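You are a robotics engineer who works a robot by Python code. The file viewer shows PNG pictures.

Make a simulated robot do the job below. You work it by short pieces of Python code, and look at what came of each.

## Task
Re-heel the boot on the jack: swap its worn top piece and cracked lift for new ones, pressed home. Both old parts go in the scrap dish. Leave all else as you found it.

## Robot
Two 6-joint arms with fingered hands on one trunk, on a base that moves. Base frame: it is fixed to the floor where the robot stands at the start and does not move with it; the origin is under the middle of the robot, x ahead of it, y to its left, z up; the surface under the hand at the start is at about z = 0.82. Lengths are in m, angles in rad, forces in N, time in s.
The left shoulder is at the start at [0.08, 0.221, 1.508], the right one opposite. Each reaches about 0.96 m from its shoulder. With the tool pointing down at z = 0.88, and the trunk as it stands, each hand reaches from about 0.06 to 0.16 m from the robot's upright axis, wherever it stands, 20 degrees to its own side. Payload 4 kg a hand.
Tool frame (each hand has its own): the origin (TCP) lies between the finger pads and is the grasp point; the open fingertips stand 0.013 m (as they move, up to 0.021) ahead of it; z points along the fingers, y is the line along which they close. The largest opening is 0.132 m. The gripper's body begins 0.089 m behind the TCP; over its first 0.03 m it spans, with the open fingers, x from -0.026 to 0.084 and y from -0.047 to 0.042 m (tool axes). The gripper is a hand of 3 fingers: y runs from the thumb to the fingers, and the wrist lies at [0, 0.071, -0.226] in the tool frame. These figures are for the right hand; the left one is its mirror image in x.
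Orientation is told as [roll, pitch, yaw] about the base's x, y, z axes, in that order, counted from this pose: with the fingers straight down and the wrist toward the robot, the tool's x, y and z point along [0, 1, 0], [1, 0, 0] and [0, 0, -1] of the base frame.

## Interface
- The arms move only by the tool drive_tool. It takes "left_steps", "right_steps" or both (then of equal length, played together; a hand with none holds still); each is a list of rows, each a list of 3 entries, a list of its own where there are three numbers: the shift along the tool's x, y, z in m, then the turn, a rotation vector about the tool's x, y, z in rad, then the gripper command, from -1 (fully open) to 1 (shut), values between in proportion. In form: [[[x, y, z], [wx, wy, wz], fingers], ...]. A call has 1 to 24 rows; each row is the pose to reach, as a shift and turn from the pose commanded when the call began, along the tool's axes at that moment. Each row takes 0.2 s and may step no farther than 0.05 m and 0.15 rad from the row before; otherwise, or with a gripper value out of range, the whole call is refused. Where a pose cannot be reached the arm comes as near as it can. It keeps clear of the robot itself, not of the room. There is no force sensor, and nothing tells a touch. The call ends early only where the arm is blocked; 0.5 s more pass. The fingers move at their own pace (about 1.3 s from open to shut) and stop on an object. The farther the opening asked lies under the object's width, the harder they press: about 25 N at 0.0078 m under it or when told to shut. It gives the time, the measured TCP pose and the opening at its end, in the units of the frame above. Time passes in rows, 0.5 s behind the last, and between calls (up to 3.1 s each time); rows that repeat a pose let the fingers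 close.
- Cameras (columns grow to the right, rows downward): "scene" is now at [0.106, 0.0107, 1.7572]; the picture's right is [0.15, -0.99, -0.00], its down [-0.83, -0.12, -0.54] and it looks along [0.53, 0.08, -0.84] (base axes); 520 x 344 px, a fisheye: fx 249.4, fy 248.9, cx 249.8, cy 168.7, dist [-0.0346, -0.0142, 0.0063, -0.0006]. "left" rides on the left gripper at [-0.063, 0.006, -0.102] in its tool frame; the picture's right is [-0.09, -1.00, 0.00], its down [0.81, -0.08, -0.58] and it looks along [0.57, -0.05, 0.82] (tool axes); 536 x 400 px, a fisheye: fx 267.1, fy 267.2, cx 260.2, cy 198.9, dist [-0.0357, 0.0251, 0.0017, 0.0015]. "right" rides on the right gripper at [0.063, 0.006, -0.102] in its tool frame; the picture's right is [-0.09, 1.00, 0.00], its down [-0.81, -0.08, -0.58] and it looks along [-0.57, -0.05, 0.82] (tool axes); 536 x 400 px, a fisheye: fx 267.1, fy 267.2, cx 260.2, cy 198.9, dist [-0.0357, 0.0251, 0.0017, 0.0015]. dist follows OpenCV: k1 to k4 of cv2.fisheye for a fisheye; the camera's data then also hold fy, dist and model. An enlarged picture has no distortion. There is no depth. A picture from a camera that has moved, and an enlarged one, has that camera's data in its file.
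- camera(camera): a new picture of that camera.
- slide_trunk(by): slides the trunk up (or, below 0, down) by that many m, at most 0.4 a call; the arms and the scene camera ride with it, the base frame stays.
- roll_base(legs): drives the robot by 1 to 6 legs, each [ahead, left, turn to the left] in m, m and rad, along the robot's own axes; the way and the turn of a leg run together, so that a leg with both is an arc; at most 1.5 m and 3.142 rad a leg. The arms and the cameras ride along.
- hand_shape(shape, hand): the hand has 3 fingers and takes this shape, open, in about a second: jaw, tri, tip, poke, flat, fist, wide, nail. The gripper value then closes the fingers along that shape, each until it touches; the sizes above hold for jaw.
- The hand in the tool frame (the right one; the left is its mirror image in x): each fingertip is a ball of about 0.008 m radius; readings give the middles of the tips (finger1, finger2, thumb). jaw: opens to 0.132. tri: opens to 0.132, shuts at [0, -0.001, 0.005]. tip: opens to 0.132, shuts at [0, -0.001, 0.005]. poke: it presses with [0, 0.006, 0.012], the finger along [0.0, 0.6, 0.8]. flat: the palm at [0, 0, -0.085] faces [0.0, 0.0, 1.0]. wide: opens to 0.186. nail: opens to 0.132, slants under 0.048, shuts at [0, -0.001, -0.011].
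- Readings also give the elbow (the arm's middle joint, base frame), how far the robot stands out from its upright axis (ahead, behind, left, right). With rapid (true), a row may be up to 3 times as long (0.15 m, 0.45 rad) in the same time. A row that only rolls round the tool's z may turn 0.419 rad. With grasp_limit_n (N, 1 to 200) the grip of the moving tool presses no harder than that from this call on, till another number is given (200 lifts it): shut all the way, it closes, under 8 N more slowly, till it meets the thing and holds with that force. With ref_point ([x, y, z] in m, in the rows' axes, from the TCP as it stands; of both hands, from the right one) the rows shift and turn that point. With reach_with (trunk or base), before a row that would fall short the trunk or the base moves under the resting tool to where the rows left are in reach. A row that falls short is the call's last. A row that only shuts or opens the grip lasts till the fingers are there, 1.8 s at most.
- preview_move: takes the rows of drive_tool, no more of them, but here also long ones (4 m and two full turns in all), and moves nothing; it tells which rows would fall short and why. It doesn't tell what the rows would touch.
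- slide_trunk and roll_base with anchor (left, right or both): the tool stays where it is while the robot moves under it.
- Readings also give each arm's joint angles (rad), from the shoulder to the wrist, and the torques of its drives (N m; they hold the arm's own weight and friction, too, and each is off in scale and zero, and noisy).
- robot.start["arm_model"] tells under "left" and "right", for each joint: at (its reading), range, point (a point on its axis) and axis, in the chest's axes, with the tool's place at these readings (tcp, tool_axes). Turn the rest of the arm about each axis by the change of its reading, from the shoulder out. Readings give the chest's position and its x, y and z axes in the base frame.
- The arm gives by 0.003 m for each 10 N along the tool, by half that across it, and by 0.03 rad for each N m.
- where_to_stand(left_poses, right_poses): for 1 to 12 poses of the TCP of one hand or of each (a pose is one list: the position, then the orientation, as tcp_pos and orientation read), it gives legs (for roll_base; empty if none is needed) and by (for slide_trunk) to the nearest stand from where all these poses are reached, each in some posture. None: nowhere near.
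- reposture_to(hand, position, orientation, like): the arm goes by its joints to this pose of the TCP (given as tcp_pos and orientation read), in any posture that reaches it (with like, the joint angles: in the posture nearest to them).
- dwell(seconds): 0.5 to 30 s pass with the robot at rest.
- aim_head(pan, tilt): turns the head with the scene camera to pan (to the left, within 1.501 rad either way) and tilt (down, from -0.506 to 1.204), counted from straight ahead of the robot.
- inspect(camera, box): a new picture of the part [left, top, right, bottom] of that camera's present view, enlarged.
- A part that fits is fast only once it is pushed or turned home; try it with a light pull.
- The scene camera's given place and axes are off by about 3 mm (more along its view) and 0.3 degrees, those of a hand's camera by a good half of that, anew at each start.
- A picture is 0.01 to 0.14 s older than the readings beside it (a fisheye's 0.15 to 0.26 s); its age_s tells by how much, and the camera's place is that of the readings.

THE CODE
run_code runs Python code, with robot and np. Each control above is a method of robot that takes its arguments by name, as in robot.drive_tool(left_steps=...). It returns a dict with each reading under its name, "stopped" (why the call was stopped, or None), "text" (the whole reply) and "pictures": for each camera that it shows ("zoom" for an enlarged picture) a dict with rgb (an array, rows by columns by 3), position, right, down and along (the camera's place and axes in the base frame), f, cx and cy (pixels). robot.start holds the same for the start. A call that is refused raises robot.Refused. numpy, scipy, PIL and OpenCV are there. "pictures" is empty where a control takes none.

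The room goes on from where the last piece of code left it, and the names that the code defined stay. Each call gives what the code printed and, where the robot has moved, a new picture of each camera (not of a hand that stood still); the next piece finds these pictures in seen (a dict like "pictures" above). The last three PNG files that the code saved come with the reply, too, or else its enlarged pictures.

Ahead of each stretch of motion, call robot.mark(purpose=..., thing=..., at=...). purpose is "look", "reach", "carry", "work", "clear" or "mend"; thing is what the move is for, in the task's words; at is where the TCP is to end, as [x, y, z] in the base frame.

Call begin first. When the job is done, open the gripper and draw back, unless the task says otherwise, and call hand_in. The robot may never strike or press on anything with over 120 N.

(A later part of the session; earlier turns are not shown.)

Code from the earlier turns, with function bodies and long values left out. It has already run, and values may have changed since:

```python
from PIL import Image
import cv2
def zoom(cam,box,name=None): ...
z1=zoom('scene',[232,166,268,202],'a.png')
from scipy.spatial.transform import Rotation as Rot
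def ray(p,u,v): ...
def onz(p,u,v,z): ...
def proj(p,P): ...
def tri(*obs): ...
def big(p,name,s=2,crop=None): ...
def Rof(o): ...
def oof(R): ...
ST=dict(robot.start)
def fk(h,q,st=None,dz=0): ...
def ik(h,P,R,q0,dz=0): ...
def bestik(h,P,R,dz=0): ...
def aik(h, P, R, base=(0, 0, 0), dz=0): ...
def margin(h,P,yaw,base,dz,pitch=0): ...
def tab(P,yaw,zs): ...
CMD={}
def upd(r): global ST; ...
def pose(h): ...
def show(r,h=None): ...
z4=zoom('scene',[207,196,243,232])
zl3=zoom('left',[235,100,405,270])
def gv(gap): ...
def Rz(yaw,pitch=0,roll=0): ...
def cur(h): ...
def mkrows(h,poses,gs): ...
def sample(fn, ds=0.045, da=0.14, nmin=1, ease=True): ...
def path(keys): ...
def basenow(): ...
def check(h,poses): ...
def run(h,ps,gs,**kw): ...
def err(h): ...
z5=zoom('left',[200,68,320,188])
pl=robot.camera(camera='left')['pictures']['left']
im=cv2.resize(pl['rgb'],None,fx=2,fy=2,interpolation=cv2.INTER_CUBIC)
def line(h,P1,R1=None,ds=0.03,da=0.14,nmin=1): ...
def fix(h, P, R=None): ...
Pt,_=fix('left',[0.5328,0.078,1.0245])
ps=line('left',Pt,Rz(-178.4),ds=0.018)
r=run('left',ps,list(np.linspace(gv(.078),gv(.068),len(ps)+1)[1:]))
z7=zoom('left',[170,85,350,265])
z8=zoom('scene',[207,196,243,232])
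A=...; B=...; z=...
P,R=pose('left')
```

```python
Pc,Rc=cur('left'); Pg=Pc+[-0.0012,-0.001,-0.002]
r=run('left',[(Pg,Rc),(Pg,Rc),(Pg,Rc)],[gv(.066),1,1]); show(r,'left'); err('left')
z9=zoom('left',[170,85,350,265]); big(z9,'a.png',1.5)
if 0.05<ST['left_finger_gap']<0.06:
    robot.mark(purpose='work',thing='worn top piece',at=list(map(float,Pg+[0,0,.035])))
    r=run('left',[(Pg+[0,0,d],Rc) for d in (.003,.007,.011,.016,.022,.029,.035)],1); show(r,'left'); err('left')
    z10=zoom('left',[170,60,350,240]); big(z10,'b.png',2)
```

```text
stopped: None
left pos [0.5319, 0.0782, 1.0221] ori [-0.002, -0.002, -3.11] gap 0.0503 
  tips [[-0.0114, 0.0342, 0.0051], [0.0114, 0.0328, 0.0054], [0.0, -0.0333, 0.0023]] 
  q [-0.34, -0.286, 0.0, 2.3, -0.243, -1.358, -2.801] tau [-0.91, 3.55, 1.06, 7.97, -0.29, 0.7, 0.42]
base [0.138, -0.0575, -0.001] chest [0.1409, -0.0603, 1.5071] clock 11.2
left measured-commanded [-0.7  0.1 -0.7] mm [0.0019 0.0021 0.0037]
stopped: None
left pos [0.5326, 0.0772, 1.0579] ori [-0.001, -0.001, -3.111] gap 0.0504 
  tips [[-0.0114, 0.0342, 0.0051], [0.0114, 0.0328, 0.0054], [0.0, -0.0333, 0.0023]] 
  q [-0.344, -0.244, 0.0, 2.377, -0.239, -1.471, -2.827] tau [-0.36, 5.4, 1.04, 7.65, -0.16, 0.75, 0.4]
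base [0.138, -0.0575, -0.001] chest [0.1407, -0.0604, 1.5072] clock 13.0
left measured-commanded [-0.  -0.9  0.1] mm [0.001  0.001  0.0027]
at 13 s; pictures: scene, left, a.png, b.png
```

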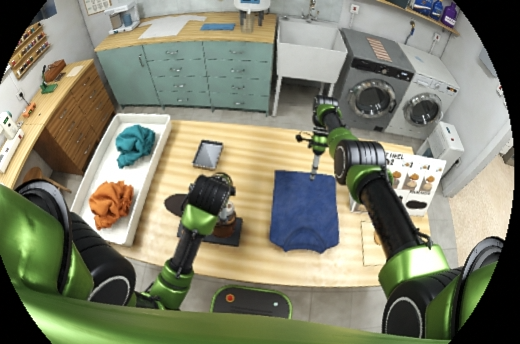

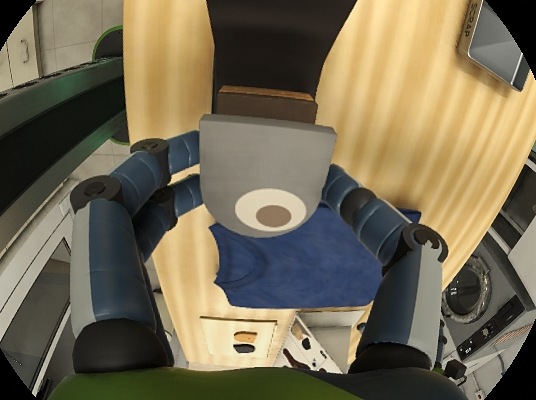

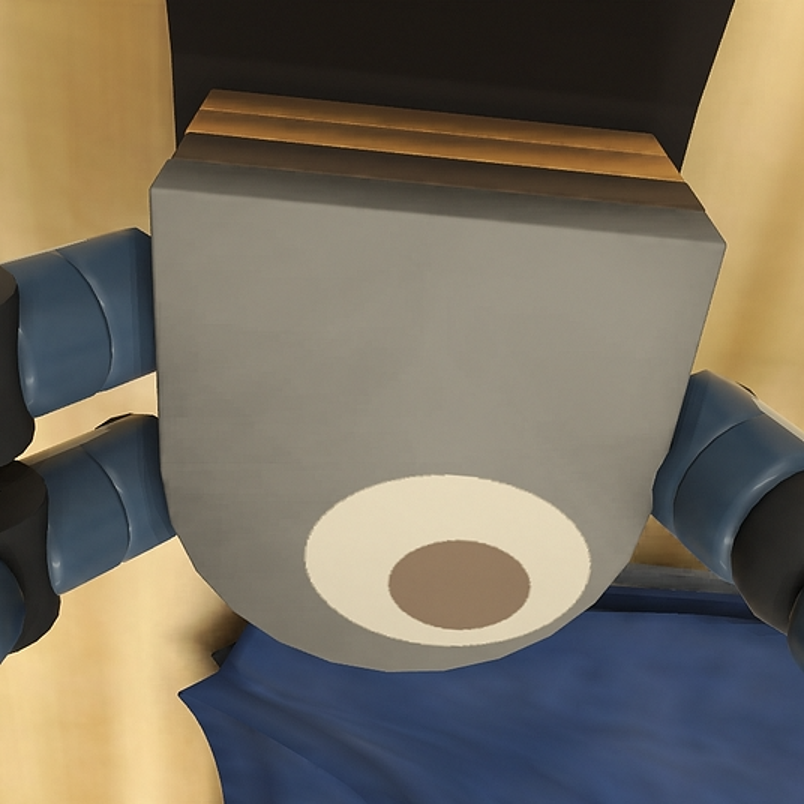

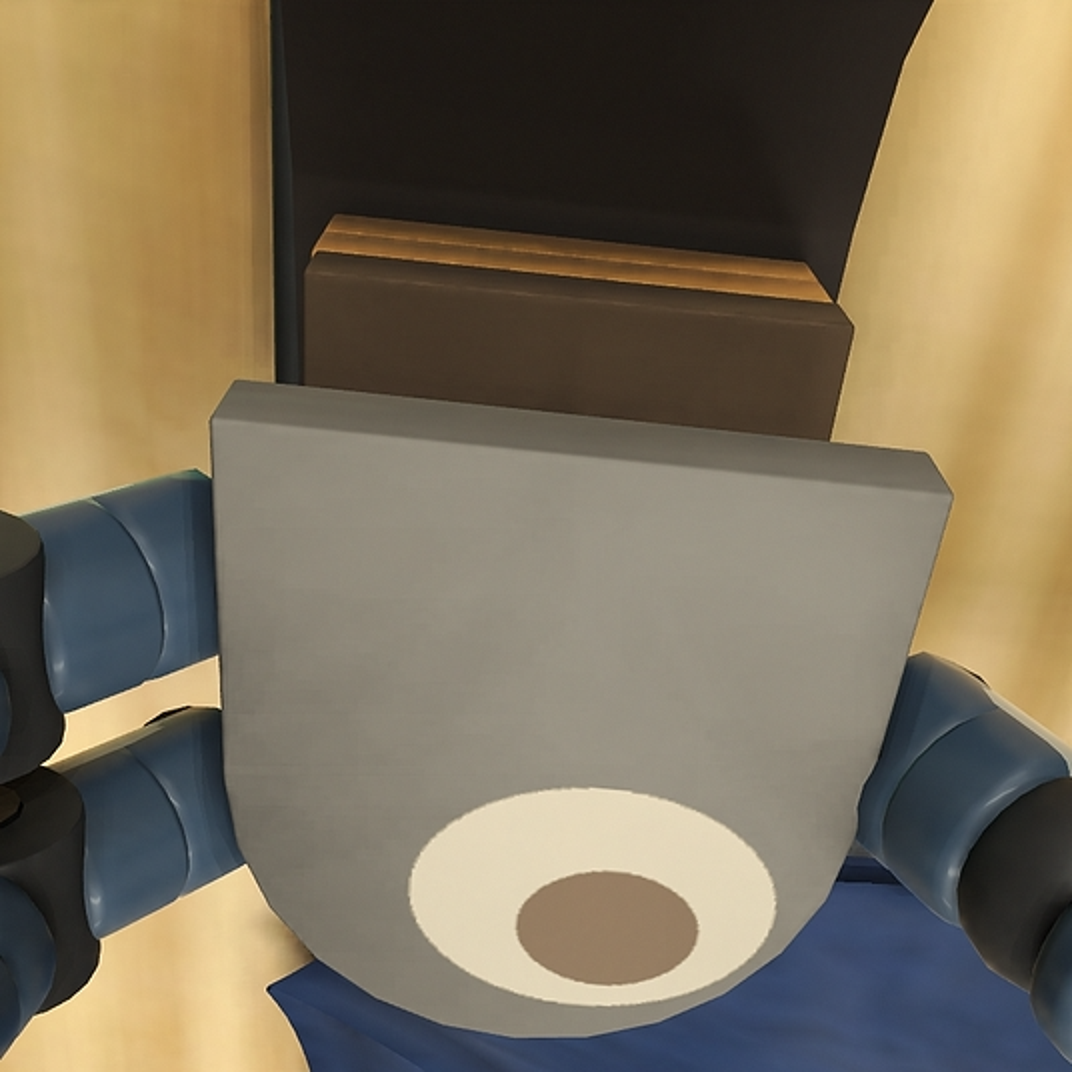

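```python
b,dz0=basenow()
for dz in (0,-.03,-.05,-.07):
  for yaw in (-170,-160,-150):
    for pt in (0,-.15):
        q,s=aik('left',[.868,.24,.834],Rz(yaw,pt),b,dz); print(dz,yaw,pt,None if q is None else q.round(2),round(s,3))
  print(' heel',aik('left',[.533,.078,1.06],Rz(-178.4),b,dz))
Pc,Rc=cur('left')
fn=path([(0,Pc,-178.4,0),(.3,[.66,.125,1.05],-170,0),(.7,[.84,.225,.95],-162,0),(1,[.868,.24,.85],-162,0)])
ps=sample(fn); print(len(ps))
print(robot.preview_move(left_steps=mkrows('left',ps,[1]*len(ps)))['text'])
```

```text
0 -170 0 None -0.014
0 -170 -0.15 [ 0.12  0.67  0.    0.42 -0.08 -0.25 -3.01] 0.004
0 -160 0 None -0.015
0 -160 -0.15 [ 0.1   0.69  0.    0.39 -0.53 -0.29 -2.42] 0.003
0 -150 0 None -0.018
0 -150 -0.15 [ 0.08  0.76  0.    0.26 -0.9  -0.35 -1.92] 0.0
 heel (array([-0.3311, -0.2341,  0.    ,  2.3784, -0.2287, -1.4845, -2.8419]), np.float64(0.38217590165921617))
-0.03 -170 0 [ 0.12  0.75  0.    0.43 -0.08 -0.48 -3.02] 0.004
-0.03 -170 -0.15 [ 0.12  0.57  0.    0.72 -0.05 -0.44 -3.05] 0.023
-0.03 -160 0 [ 0.1   0.77  0.    0.38 -0.35 -0.5  -2.64] 0.003
-0.03 -160 -0.15 [ 0.1   0.57  0.    0.7  -0.33 -0.47 -2.64] 0.022
-0.03 -150 0 None -0.001
-0.03 -150 -0.15 [ 0.08  0.59  0.    0.67 -0.55 -0.54 -2.3 ] 0.019
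 heel (array([-0.3311, -0.1853,  0.    ,  2.4366, -0.2279, -1.5888, -2.8661]), np.float64(0.4007434075700986))
-0.05 -170 0 [ 0.12  0.67  0.    0.63 -0.07 -0.61 -3.04] 0.016
-0.05 -170 -0.15 [ 0.12  0.53  0.    0.84 -0.04 -0.53 -3.05] 0.035
-0.05 -160 0 [ 0.1   0.69  0.    0.61 -0.28 -0.63 -2.72] 0.014
-0.05 -160 -0.15 [ 0.1   0.54  0.    0.83 -0.28 -0.56 -2.7 ] 0.034
-0.05 -150 0 [ 0.08  0.71  0.    0.55 -0.46 -0.68 -2.42] 0.01
-0.05 -150 -0.15 [ 0.08  0.56  0.    0.8  -0.48 -0.62 -2.38] 0.031
 heel (array([-0.3311, -0.1464,  0.    ,  2.4718, -0.2288, -1.661 , -2.8829]), np.float64(0.4121214719408628))
-0.07 -170 0 [ 0.12  0.64  0.    0.76 -0.06 -0.7  -3.05] 0.027
-0.07 -170 -0.15 [ 0.12  0.51  0.    0.93 -0.04 -0.6  -3.06] 0.047
-0.07 -160 0 [ 0.1   0.65  0.    0.74 -0.25 -0.72 -2.76] 0.025
-0.07 -160 -0.15 [ 0.1   0.52  0.    0.92 -0.25 -0.63 -2.73] 0.045
-0.07 -150 0 [ 0.08  0.67  0.    0.7  -0.41 -0.77 -2.48] 0.021
-0.07 -150 -0.15 [ 0.08  0.53  0.    0.9  -0.43 -0.69 -2.44] 0.042
 heel (array([-0.3311, -0.1023,  0.    ,  2.504 , -0.231 , -1.7354, -2.9004]), np.float64(0.4225915719497851))
12
left hand would fall short: row 12 (row 12: the arm is stretched; short by 0.008 m and 0.0 rad; the last pose is in reach with the trunk moved by -0.15 m; with reach_with the robot looks for a place from which the rows are in reach)
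left fingertips at the last pose, as now bent (base frame): [[0.831, 0.24, 0.845], [0.84, 0.218, 0.845], [0.899, 0.25, 0.847]]
at 13 s; pictures: scene
```

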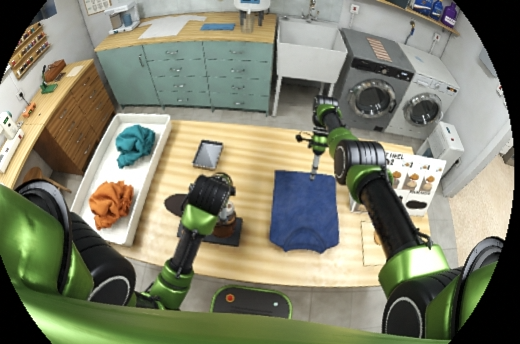

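```python
robot.mark(purpose='carry',thing='worn top piece',at=[0.868,0.24,0.834])
fn=path([(0,Pc,-178.4,0),(.3,[.65,.12,1.056],-171,0),(.7,[.83,.22,.99],-164,0),(1,[.868,.24,.925],-163,0)])
ps=sample(fn)
r=run('left',ps,1)
if not r['stopped']:
    c0=ST['chest position'][2]
    r=upd(robot.slide_trunk(by=-0.05)); CMD['left']=(CMD['left'][0]+[0,0,-.05],CMD['left'][1])
show(r); err('left')
z11=zoom('left',[100,20,420,340]); big(z11,'a.png',2)
z12=zoom('scene',[185,130,235,180]); big(z12,'b.png',1.5)
```

```text
stopped: None
left pos [0.8656, 0.241, 0.8734] ori [0.001, 0.003, -2.847] gap 0.0501 
  tips [[-0.0114, 0.0342, 0.0051], [0.0114, 0.0328, 0.0054], [0.0, -0.0333, 0.0023]] 
  q [0.103, 0.597, 0.0, 0.887, -0.169, -0.796, -2.875] tau [-0.63, 20.59, 1.26, 7.47, -0.2, 0.91, 0.45]
right pos [0.8037, -0.208, 0.9355] ori [0.001, 0.001, 0.001] gap 0.1318 
  tips [[0.0119, 0.0738, 0.0049], [-0.0116, 0.0727, 0.006], [-0.0008, -0.0743, 0.0039]] 
  q [-0.11, 1.007, 0.0, 0.298, 0.079, -1.998, 0.117] tau [0.37, 31.08, -0.69, 7.25, -0.18, -0.27, 0.19]
base [0.138, -0.0575, -0.001] chest [0.1439, -0.0602, 1.4578] clock 17.2
left measured-commanded [-2.4  1.  -1.6] mm [-0.0001 -0.0032 -0.0021]
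at 17 s; pictures: scene, right, left, a.png, b.png
```

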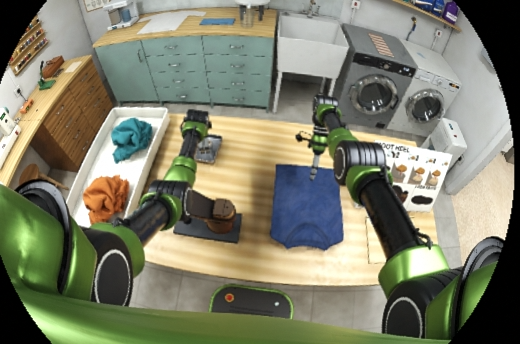

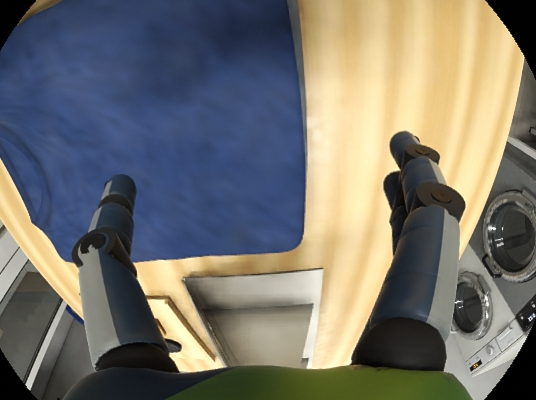

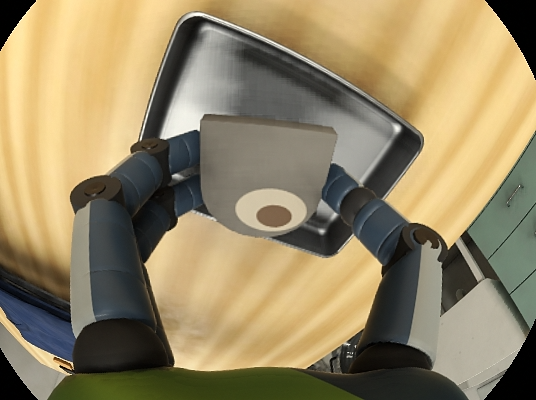

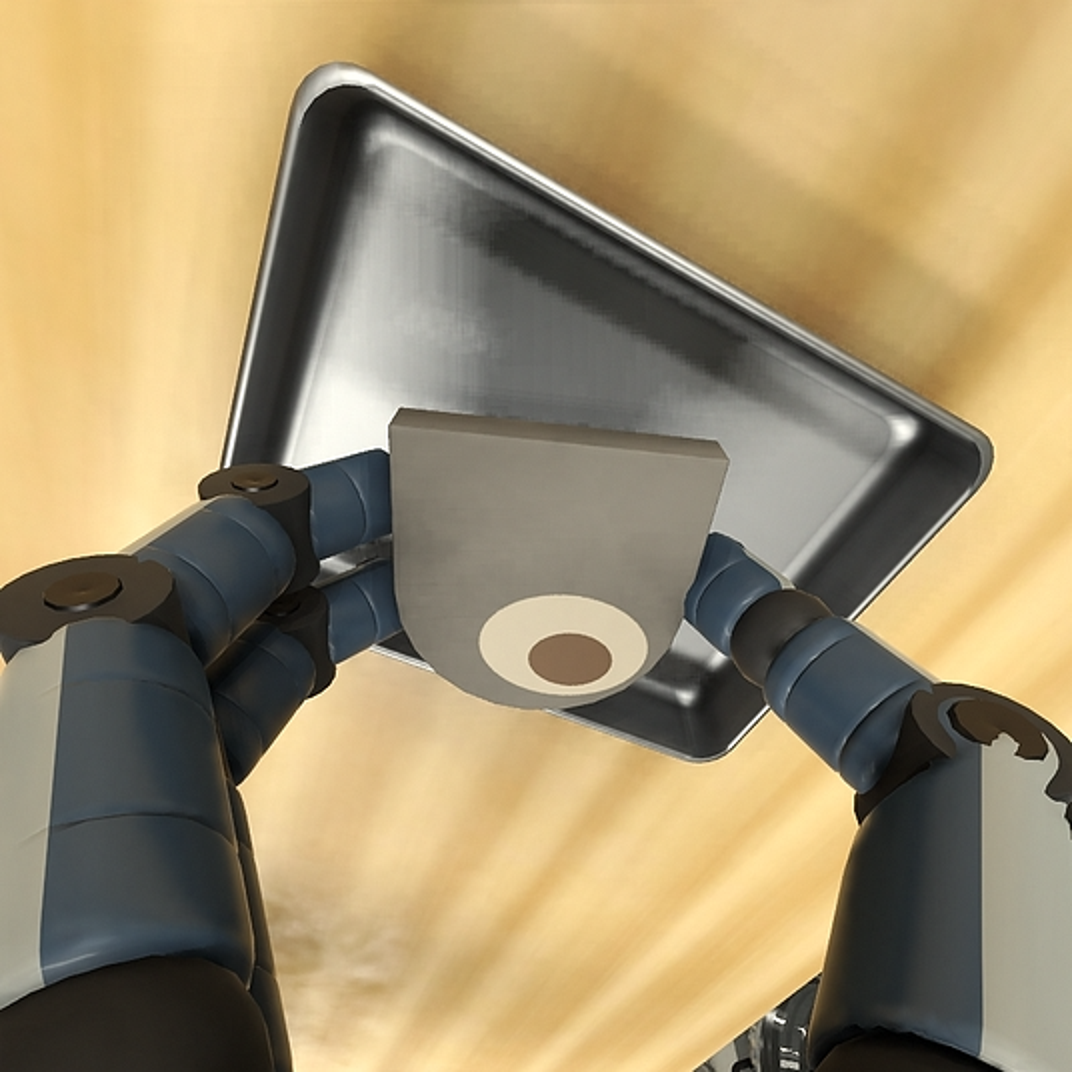

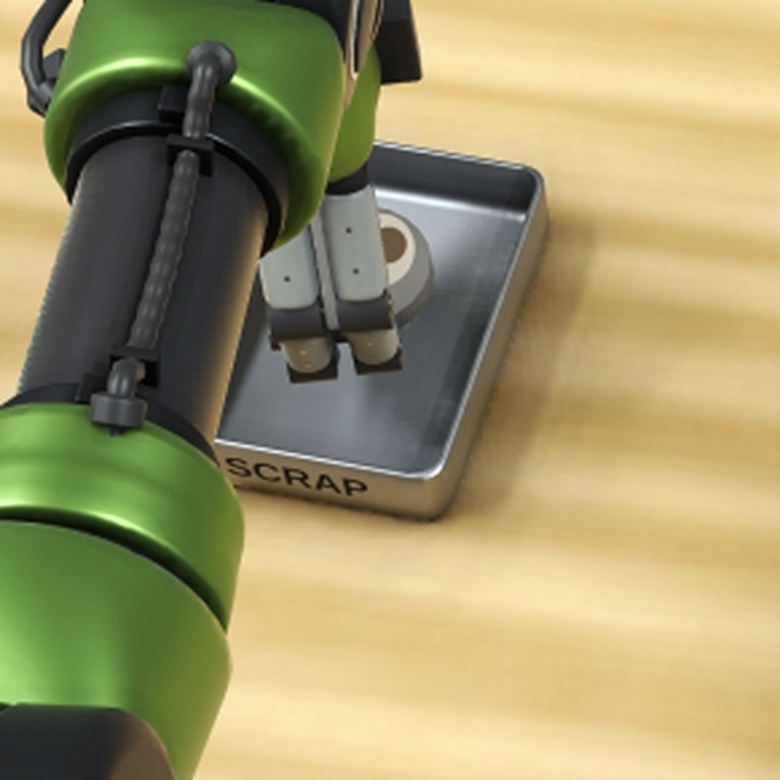

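```python
def totool(h,p,u,v,axis,val):
    P,R=pose(h); o,d=ray(p,u,v); o=R.T@(o-P); d=R.T@d; return o+d*(val-o[axis])/d[axis]
for n,(u,v),x in [('dip',(254,483),-.021),('dip out',(198,490),-.021),('pip',(83,590),-.022),('thumb dip',(790,600),-.009),('thumb pip',(1000,725),-.01)]:
    print(n,totool('left',z11,u/2,v/2,0,x))
for u,v in [(320,68),(990,450),(712,760)]: print(onz(z11,u/2,v/2,.85))
print(tri((z11,320/2,68/2),(zl3,527/1.5,699/1.5)),tri((z11,990/2,450/2),(zl3,56/1.5,487/1.5)),tri((z11,712/2,760/2),(zl3,100/1.5,158/1.5)))
print('floor corners',tri((z11,902/2,430/2),(zl3,107/1.5,450/1.5)),tri((z11,380/2,140/2),(zl3,520/1.5,635/1.5)))
z13=zoom('scene',[206,192,242,228]); big(z13,'a.png',2)
```

```text
dip [-0.021   0.0452 -0.0126]
dip out [-0.021   0.0518 -0.0167]
pip [-0.022   0.0513 -0.0457]
thumb dip [-0.009  -0.043  -0.0144]
thumb pip [-0.01   -0.0616 -0.0434]
[0.8061 0.3002 0.85  ]
[0.947  0.2929 0.85  ]
[0.943  0.1898 0.85  ]
(array([0.8021, 0.3007, 0.843 ]), [0.002, 0.002]) (array([0.9475, 0.2925, 0.8471]), [0.0015, 0.0015]) (array([0.9428, 0.188 , 0.8475]), [0.0018, 0.0018])
floor corners (array([0.9411, 0.2871, 0.8267]), [0.0014, 0.0014]) (array([0.8096, 0.2945, 0.826 ]), [0.0024, 0.0024])
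at 17 s; pictures: a.png
```

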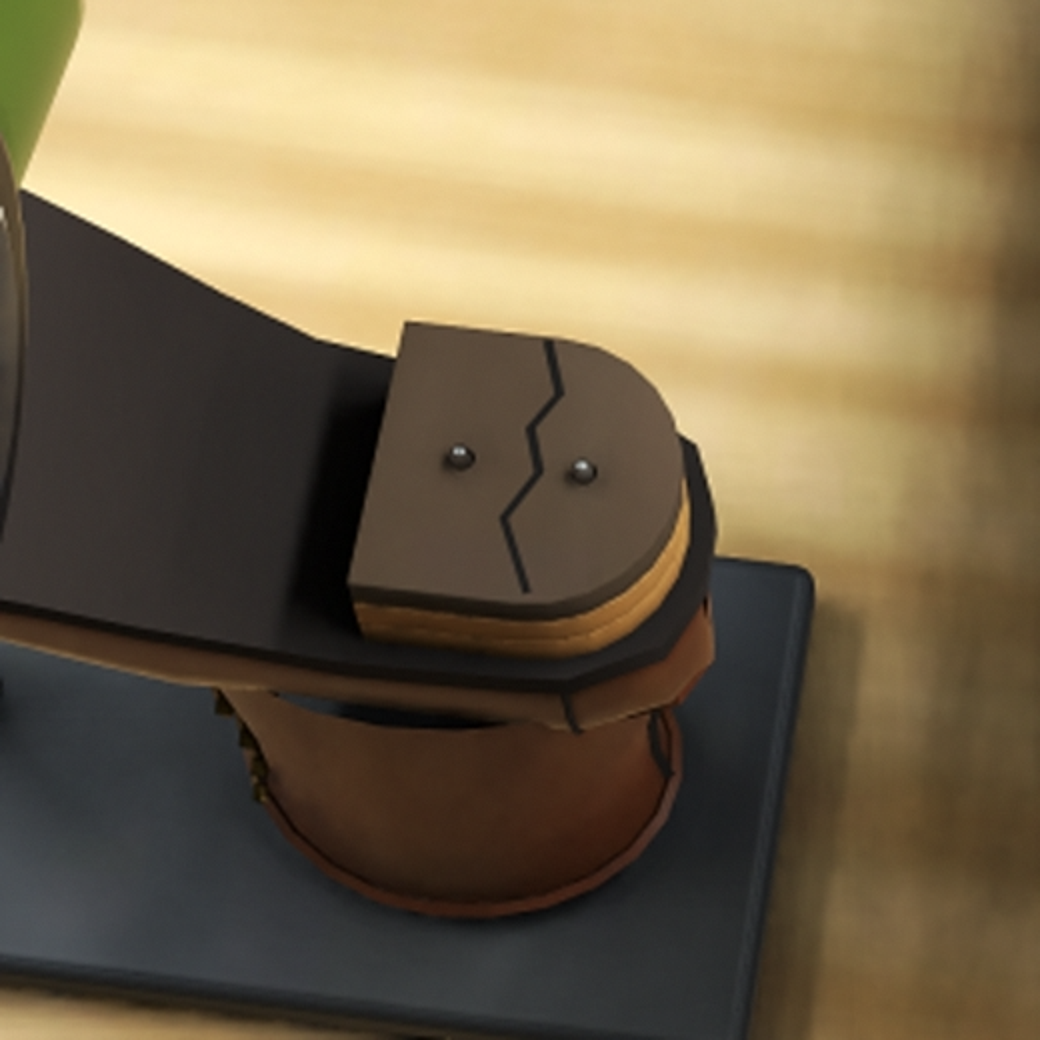

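```python
Pd,_=fix('left',[0.873,0.2445,0.838]); Rd=Rz(-165)
Pc,Rc=cur('left')
ps=[(np.r_[Pc[:2]*.3+Pd[:2]*.7,0.866],Rz(-164)),(np.r_[Pd[:2],0.853],Rd),(np.r_[Pd[:2],0.844],Rd),(Pd,Rd)]
r=run('left',ps,1); show(r,'left'); err('left')
if not r['stopped']:
    robot.mark(purpose='clear',thing='worn top piece',at=[0.873,0.2445,0.885])
    g=gv(.064)
    r=run('left',[(Pd,Rd),(Pd+[0,0,.008],Rd),(Pd+[0,0,.025],Rd),(Pd+[-.003,0,.05],Rd)],g); show(r,'left'); err('left')
```

```text
stopped: None
left pos [0.8731, 0.2453, 0.8377] ori [0.0, -0.002, -2.882] gap 0.0501 
  tips [[-0.0114, 0.0342, 0.0051], [0.0114, 0.0328, 0.0054], [0.0, -0.0333, 0.0023]] 
  q [0.113, 0.689, 0.0, 0.62, -0.159, -0.62, -2.899] tau [-0.66, 20.92, 1.48, 6.19, -0.17, 0.64, 0.37]
base [0.138, -0.0575, -0.001] chest [0.1443, -0.0602, 1.4573] clock 18.7
left measured-commanded [-2.3  1.8 -1.9] mm [-0.0005  0.0019 -0.0022]
stopped: None
left pos [0.8693, 0.2464, 0.8875] ori [0.0, 0.0, -2.882] gap 0.0642 
  tips [[-0.0118, 0.0398, 0.0045], [0.0121, 0.0402, 0.0049], [-0.0008, -0.0417, 0.0045]] 
  q [0.112, 0.6, 0.0, 0.925, -0.126, -0.833, -2.943] tau [-0.66, 20.19, 1.55, 7.66, -0.11, 0.73, 0.38]
base [0.138, -0.0575, -0.001] chest [0.1434, -0.0588, 1.4571] clock 21.0
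left measured-commanded [-3.1  2.9 -2.1] mm [ 0.      0.     -0.0022]
at 21 s; pictures: scene, left
```

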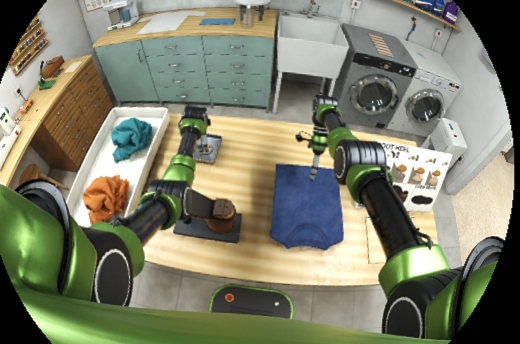

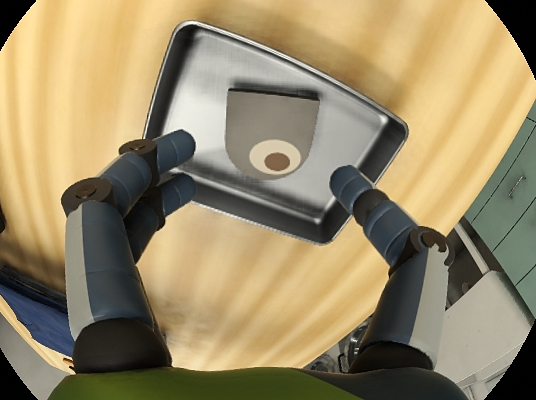

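```python
z14=zoom('left',[200,70,340,210])
robot.mark(purpose='reach',thing='cracked lift',at=[0.5325,0.078,1.04])
Pc,Rc=cur('left'); off=np.array([.0015,-.001,.001])
fn=path([(0,Pc,-165,0),(.3,[.81,.21,.99],-166,0),(.65,[.65,.125,1.055],-172,0),(.9,np.array([.545,.082,1.056])+off,-177.6,0),(1,np.array([.5325,.078,1.04])+off,-178.5,0)])
ps=sample(fn); check('left',ps[-4:])
rows=mkrows('left',ps,[gv(.07)]*len(ps)); t=robot.preview_move(left_steps=rows)['text']; print(t)
if 'every row is in reach' in t:
    r=run('left',ps,gv(.07)); show(r,'left'); err('left')
    z15=zoom('left',[185,68,335,218]); big(z15,'a.png',2)
```

```text
[0.617 0.11  1.056] [-0.18  0.03  0.    2.27 -0.19 -1.63 -2.93] 0.348
[0.578 0.094 1.057] [-0.25 -0.05  0.    2.37 -0.21 -1.65 -2.9 ] 0.379
[0.54  0.079 1.054] [-0.33 -0.14  0.    2.45 -0.23 -1.64 -2.87] 0.405
[0.534 0.077 1.041] [-0.34 -0.18  0.    2.44 -0.23 -1.6  -2.86] 0.403
every row is in reach
left fingertips at the last pose, as now bent (base frame): [[0.492, 0.089, 1.035], [0.493, 0.065, 1.035], [0.573, 0.079, 1.036]]
stopped: None
left pos [0.5323, 0.0771, 1.0404] ori [-0.003, -0.004, -3.115] gap 0.0694 
  tips [[-0.0118, 0.0427, 0.0053], [0.0118, 0.0426, 0.0046], [-0.0002, -0.0444, 0.0042]] 
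  q [-0.344, -0.187, 0.0, 2.438, -0.237, -1.59, -2.861] tau [-1.62, 6.01, 1.76, 6.23, -0.27, 0.8, 0.4]
base [0.138, -0.0575, -0.001] chest [0.141, -0.062, 1.4574] clock 24.8
left measured-commanded [-1.7  0.1 -0.6] mm [0.0029 0.0041 0.0004]
at 25 s; pictures: scene, left, a.png
```

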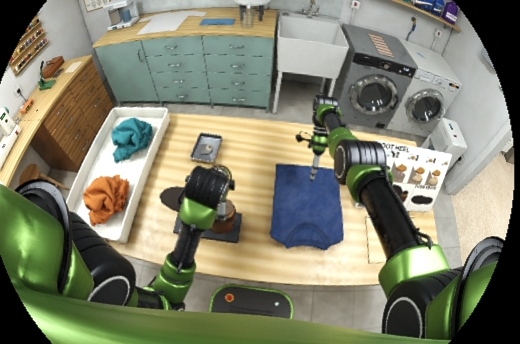

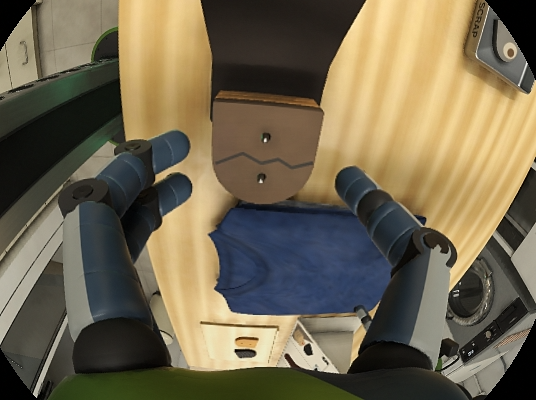

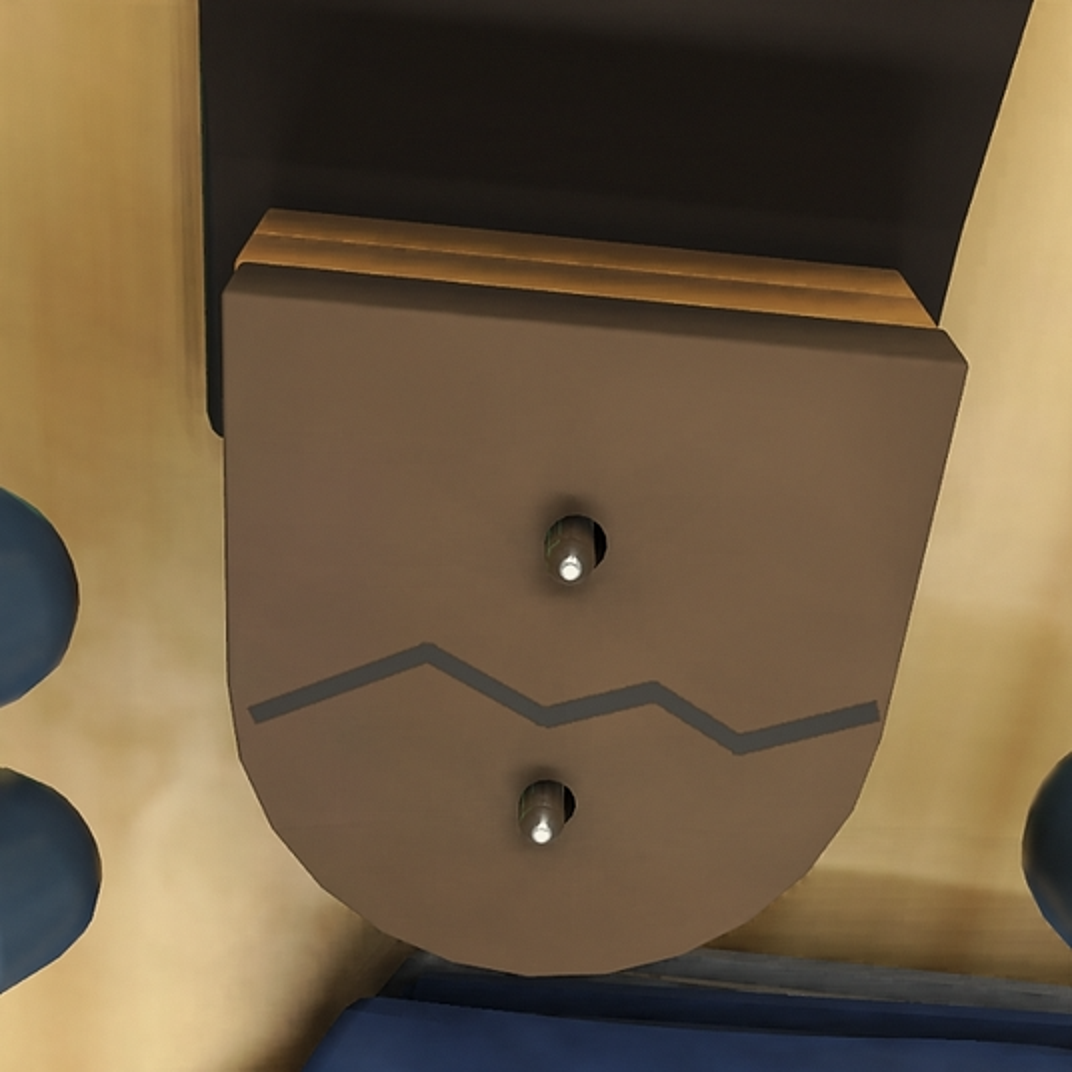

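```python
def zfromw(p,a,b,w=.056):
    f=lambda z:np.linalg.norm(onz(p,*a,z)-onz(p,*b,z))
    z0=p['position'][2]-0.1; return p['position'][2]-0.1*w/f(z0)
a,b=(222/2,293/2),(969/2,365/2); zt=zfromw(z15,a,b); A=onz(z15,*a,zt);B=onz(z15,*b,zt); M=(A+B)/2
yaw=np.degrees(np.arctan2(*(B-A)[[1,0]])); print(zt,M,yaw)
h1=onz(z15,576/2,545/2,zt);h2=onz(z15,547/2,805/2,zt); print(h1,h2,h1-M,h2-M,'hole dia',np.linalg.norm(onz(z15,545/2,545/2,zt)-onz(z15,607/2,545/2,zt)),'pin',np.linalg.norm(onz(z15,546/2,555/2,zt+.002)-onz(z15,594/2,555/2,zt+.002)))
for (u,v),h in (((570,568),h1),((541,832),h2)):
    o,d=ray(z15,u/2,v/2); print('pin tip',o+d*(h[1]-o[1])/d[1])
G=M+0.027*np.array([np.sin(np.radians(yaw)),-np.cos(np.radians(yaw)),0])+[-.0004,0,0.0003]
print(G)
robot.mark(purpose='reach',thing='cracked lift',at=list(map(float,G)))
Pg,_=fix('left',G); Rg=Rz(-180+yaw)
ps=line('left',Pg,Rg,ds=.012)
r=run('left',ps,gv(.066)); show(r,'left'); err('left')
z16=zoom('left',[170,85,350,265]); big(z16,'a.png',2)
```

```text
1.015232644028994 [0.5336 0.1068 1.0152] 1.4950350743253402
[0.5341 0.0899 1.0152] [0.5347 0.0658 1.0152] [ 0.0005 -0.0169  0.    ] [ 0.0011 -0.041   0.    ] hole dia 0.004973038325252723 pin 0.0038040433199575743
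pin tip [0.5336 0.0899 1.0201]
pin tip [0.5342 0.0658 1.02  ]
[0.5339 0.0798 1.0155]
stopped: None
left pos [0.5333, 0.0787, 1.0149] ori [-0.003, -0.004, -3.115] gap 0.0655 
  tips [[-0.0126, 0.0419, 0.0051], [0.0124, 0.0416, 0.0048], [0.0002, -0.042, 0.0038]] 
  q [-0.332, -0.229, 0.0, 2.389, -0.229, -1.499, -2.848] tau [-0.27, 5.17, 1.05, 6.61, -0.12, 0.8, 0.35]
base [0.138, -0.0575, -0.001] chest [0.1409, -0.0619, 1.4575] clock 25.9
left measured-commanded [-2.3 -1.  -1.2] mm [0.0029 0.0041 0.0005]
at 26 s; pictures: scene, left, a.png
```

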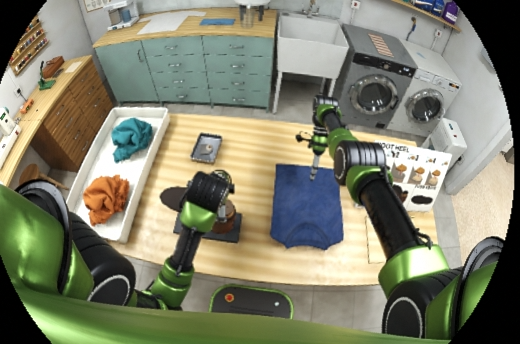

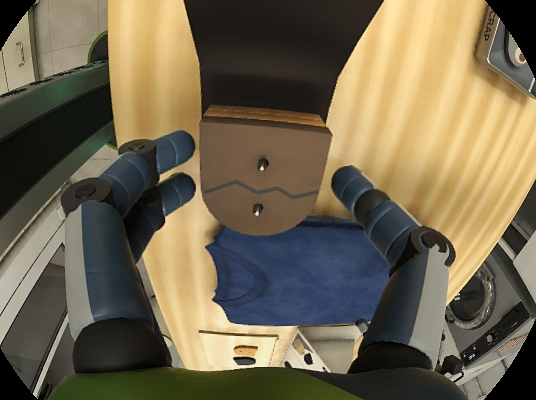

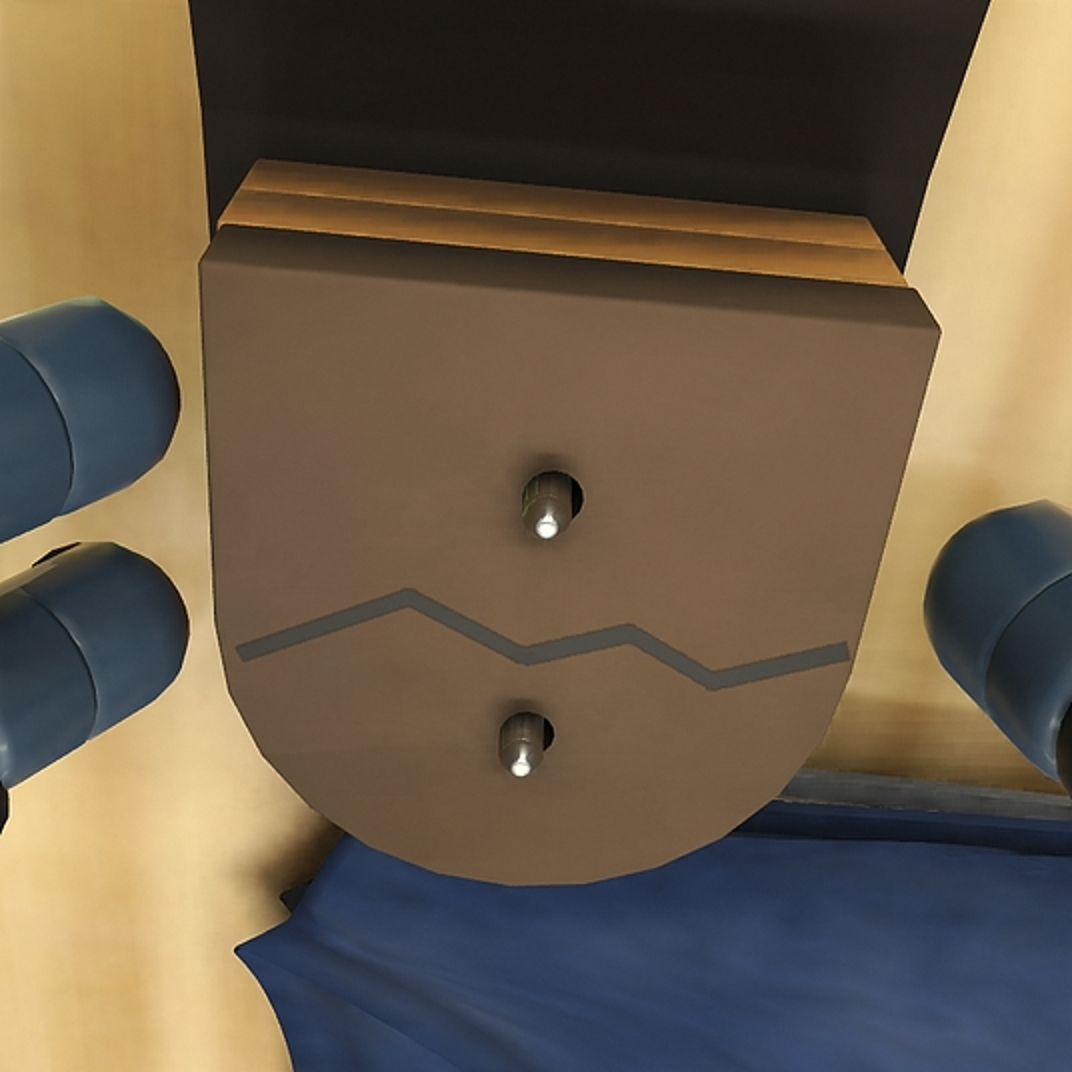

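```python
Pc,Rc=cur('left'); Pg=Pc+[-0.0008,0,-0.0012]
r=run('left',[(Pg,Rc),(Pg,Rc)],[gv(.064),1]); show(r,'left'); err('left')
z17=zoom('left',[170,85,350,265]); big(z17,'a.png',1.5)
if 0.046<ST['left_finger_gap']<0.06:
    robot.mark(purpose='work',thing='cracked lift',at=list(map(float,Pg+[0,0,.038])))
    r=run('left',[(Pg+[0,0,d],Rc) for d in (.003,.007,.011,.015,.020,.026,.033,.038)],1); show(r,'left'); err('left')
    z18=zoom('left',[170,60,350,240]); big(z18,'b.png',2)
```

```text
stopped: None
left pos [0.5338, 0.08, 1.0151] ori [-0.003, -0.004, -3.115] gap 0.0502 
  tips [[-0.0124, 0.035, 0.0039], [0.0124, 0.0345, 0.0052], [0.0001, -0.032, 0.0025]] 
  q [-0.332, -0.23, 0.0, 2.388, -0.229, -1.496, -2.848] tau [-0.76, 5.08, 0.97, 6.78, -0.27, 0.98, 0.37]
base [0.138, -0.0575, -0.001] chest [0.1408, -0.062, 1.4574] clock 27.3
left measured-commanded [-1.   0.3  0.2] mm [0.0029 0.0041 0.0005]
stopped: None
left pos [0.5334, 0.0807, 1.0526] ori [-0.003, -0.004, -3.115] gap 0.0501 
  tips [[-0.0124, 0.035, 0.0039], [0.0124, 0.0345, 0.0052], [0.0001, -0.032, 0.0025]] 
  q [-0.332, -0.166, 0.0, 2.461, -0.229, -1.63, -2.88] tau [-0.81, 5.84, 1.2, 6.62, -0.29, 0.74, 0.32]
base [0.138, -0.0575, -0.001] chest [0.141, -0.062, 1.4575] clock 29.6
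left measured-commanded [-1.4  1.  -0.3] mm [0.0029 0.0041 0.0005]
at 30 s; pictures: scene, left, a.png, b.png
```

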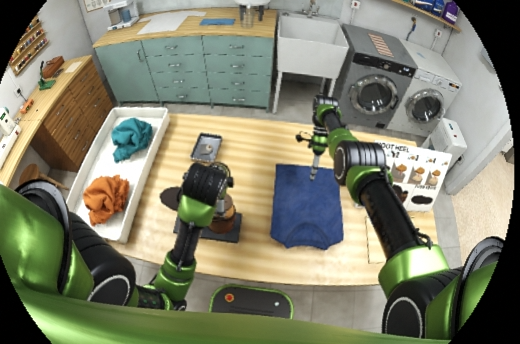

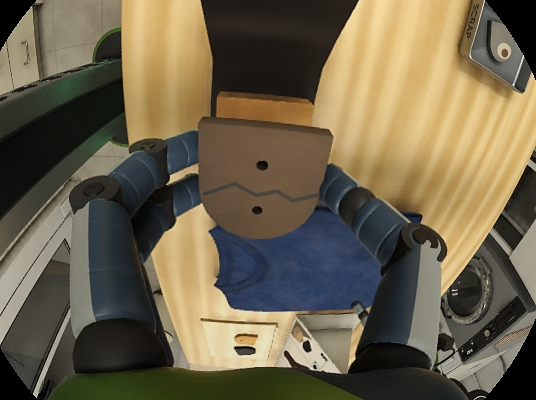

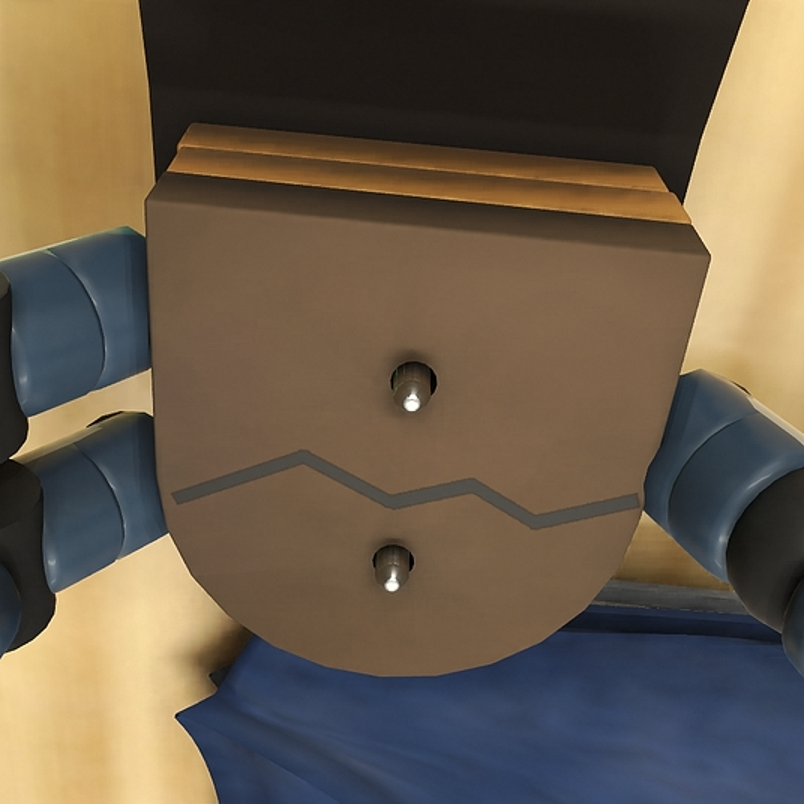

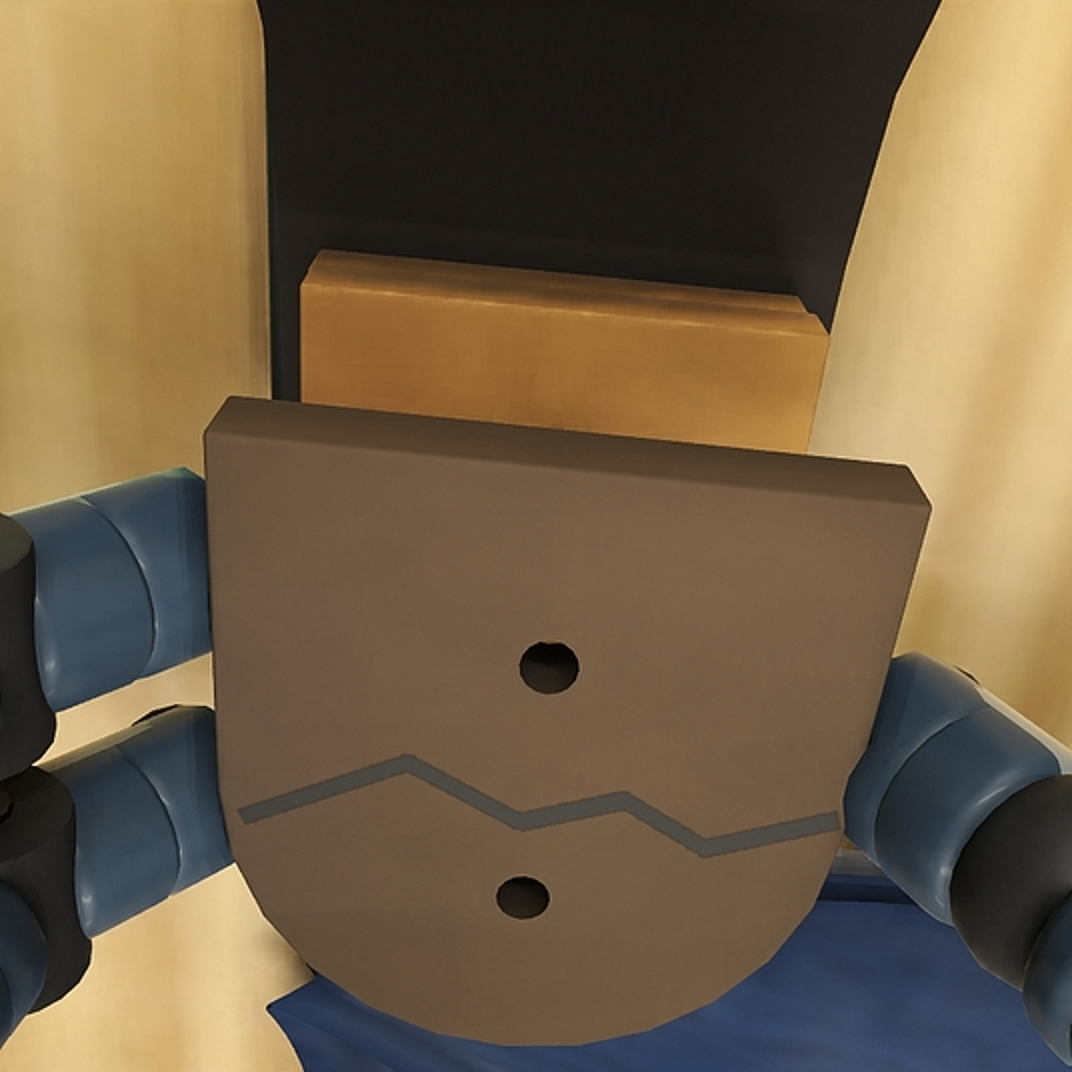

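```python
robot.mark(purpose='carry',thing='cracked lift',at=[0.873,0.2445,0.847])
Pc,Rc=cur('left'); Pd2=Pd+[0,0,0.0085]
fn=path([(0,Pc,-178.5,0),(.28,[.65,.12,1.052],-172,0),(.62,[.82,.215,.985],-166,0),(.85,np.r_[Pd2[:2]-[.003,.001],.895],-165,0),(1,Pd2+[0,0,.012],-165,0)])
ps=sample(fn)+[(Pd2+[0,0,.003],Rd),(Pd2,Rd)]
r=run('left',ps,1); show(r,'left'); err('left')
```

```text
stopped: None
left pos [0.873, 0.2443, 0.846] ori [0.004, -0.001, -2.884] gap 0.0501 
  tips [[-0.0124, 0.035, 0.0039], [0.0124, 0.0345, 0.0052], [0.0001, -0.032, 0.0025]] 
  q [0.112, 0.663, 0.0, 0.691, -0.148, -0.663, -2.911] tau [-0.58, 20.5, 1.28, 7.94, -0.02, 0.72, 0.43]
base [0.138, -0.0575, -0.001] chest [0.1439, -0.0604, 1.4577] clock 33.5
left measured-commanded [-2.4  0.8 -2.1] mm [-0.0041 -0.0001 -0.0042]
at 34 s; pictures: scene, left
```

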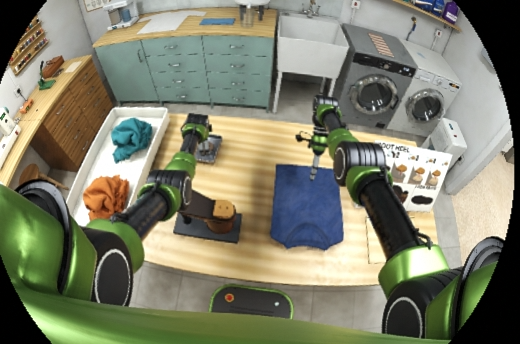

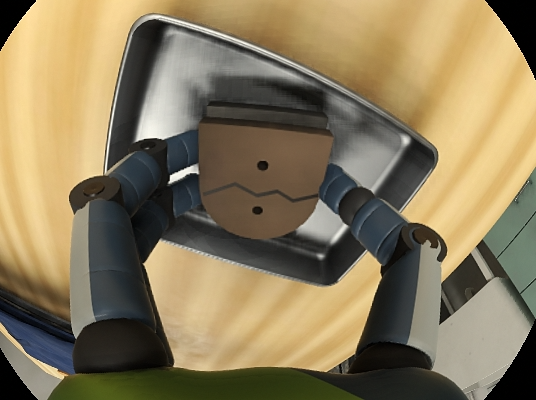

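```python
robot.mark(purpose='clear',thing='cracked lift',at=[0.82,0.35,0.99])
fn=path([(0,Pd2+[0,0,.008],-165,0),(.3,Pd2+[-.003,0,.06],-165,0),(.65,[.855,.285,.96],-158,0),(1,[.82,.35,.99],-148,0)])
ps=[(Pd2,Rd),(Pd2+[0,0,.008],Rd)]+sample(fn); check('left',ps[-3:])
r=run('left',ps,gv(.064)); show(r,'left'); print(ST['left_elbow'])
z19=zoom('scene',[206,192,242,228]); big(z19,'a.png',2)
z20=zoom('scene',[187,128,227,168]); big(z20,'b.png',1.5)
```

```text
[0.846 0.304 0.972] [ 0.2   0.55  0.    1.25 -0.17 -1.12 -2.89] 0.094
[0.827 0.338 0.987] [ 0.26  0.53  0.    1.32 -0.19 -1.19 -2.86] 0.108
[0.82 0.35 0.99] [ 0.28  0.53  0.    1.34 -0.19 -1.2  -2.85] 0.112
stopped: None
left pos [0.8153, 0.3518, 0.9904] ori [0.002, -0.003, -2.585] gap 0.065 
  tips [[-0.0117, 0.0402, 0.0053], [0.0118, 0.0397, 0.0049], [0.0002, -0.0405, 0.0039]] 
  q [0.278, 0.52, 0.0, 1.363, -0.187, -1.21, -2.857] tau [-0.36, 19.17, 0.9, 7.72, -0.3, 0.69, 0.41]
base [0.138, -0.0575, -0.001] chest [0.1436, -0.06, 1.4577] clock 36.5
[0.4292, 0.2207, 1.1509]
at 36 s; pictures: scene, left, a.png, b.png
```

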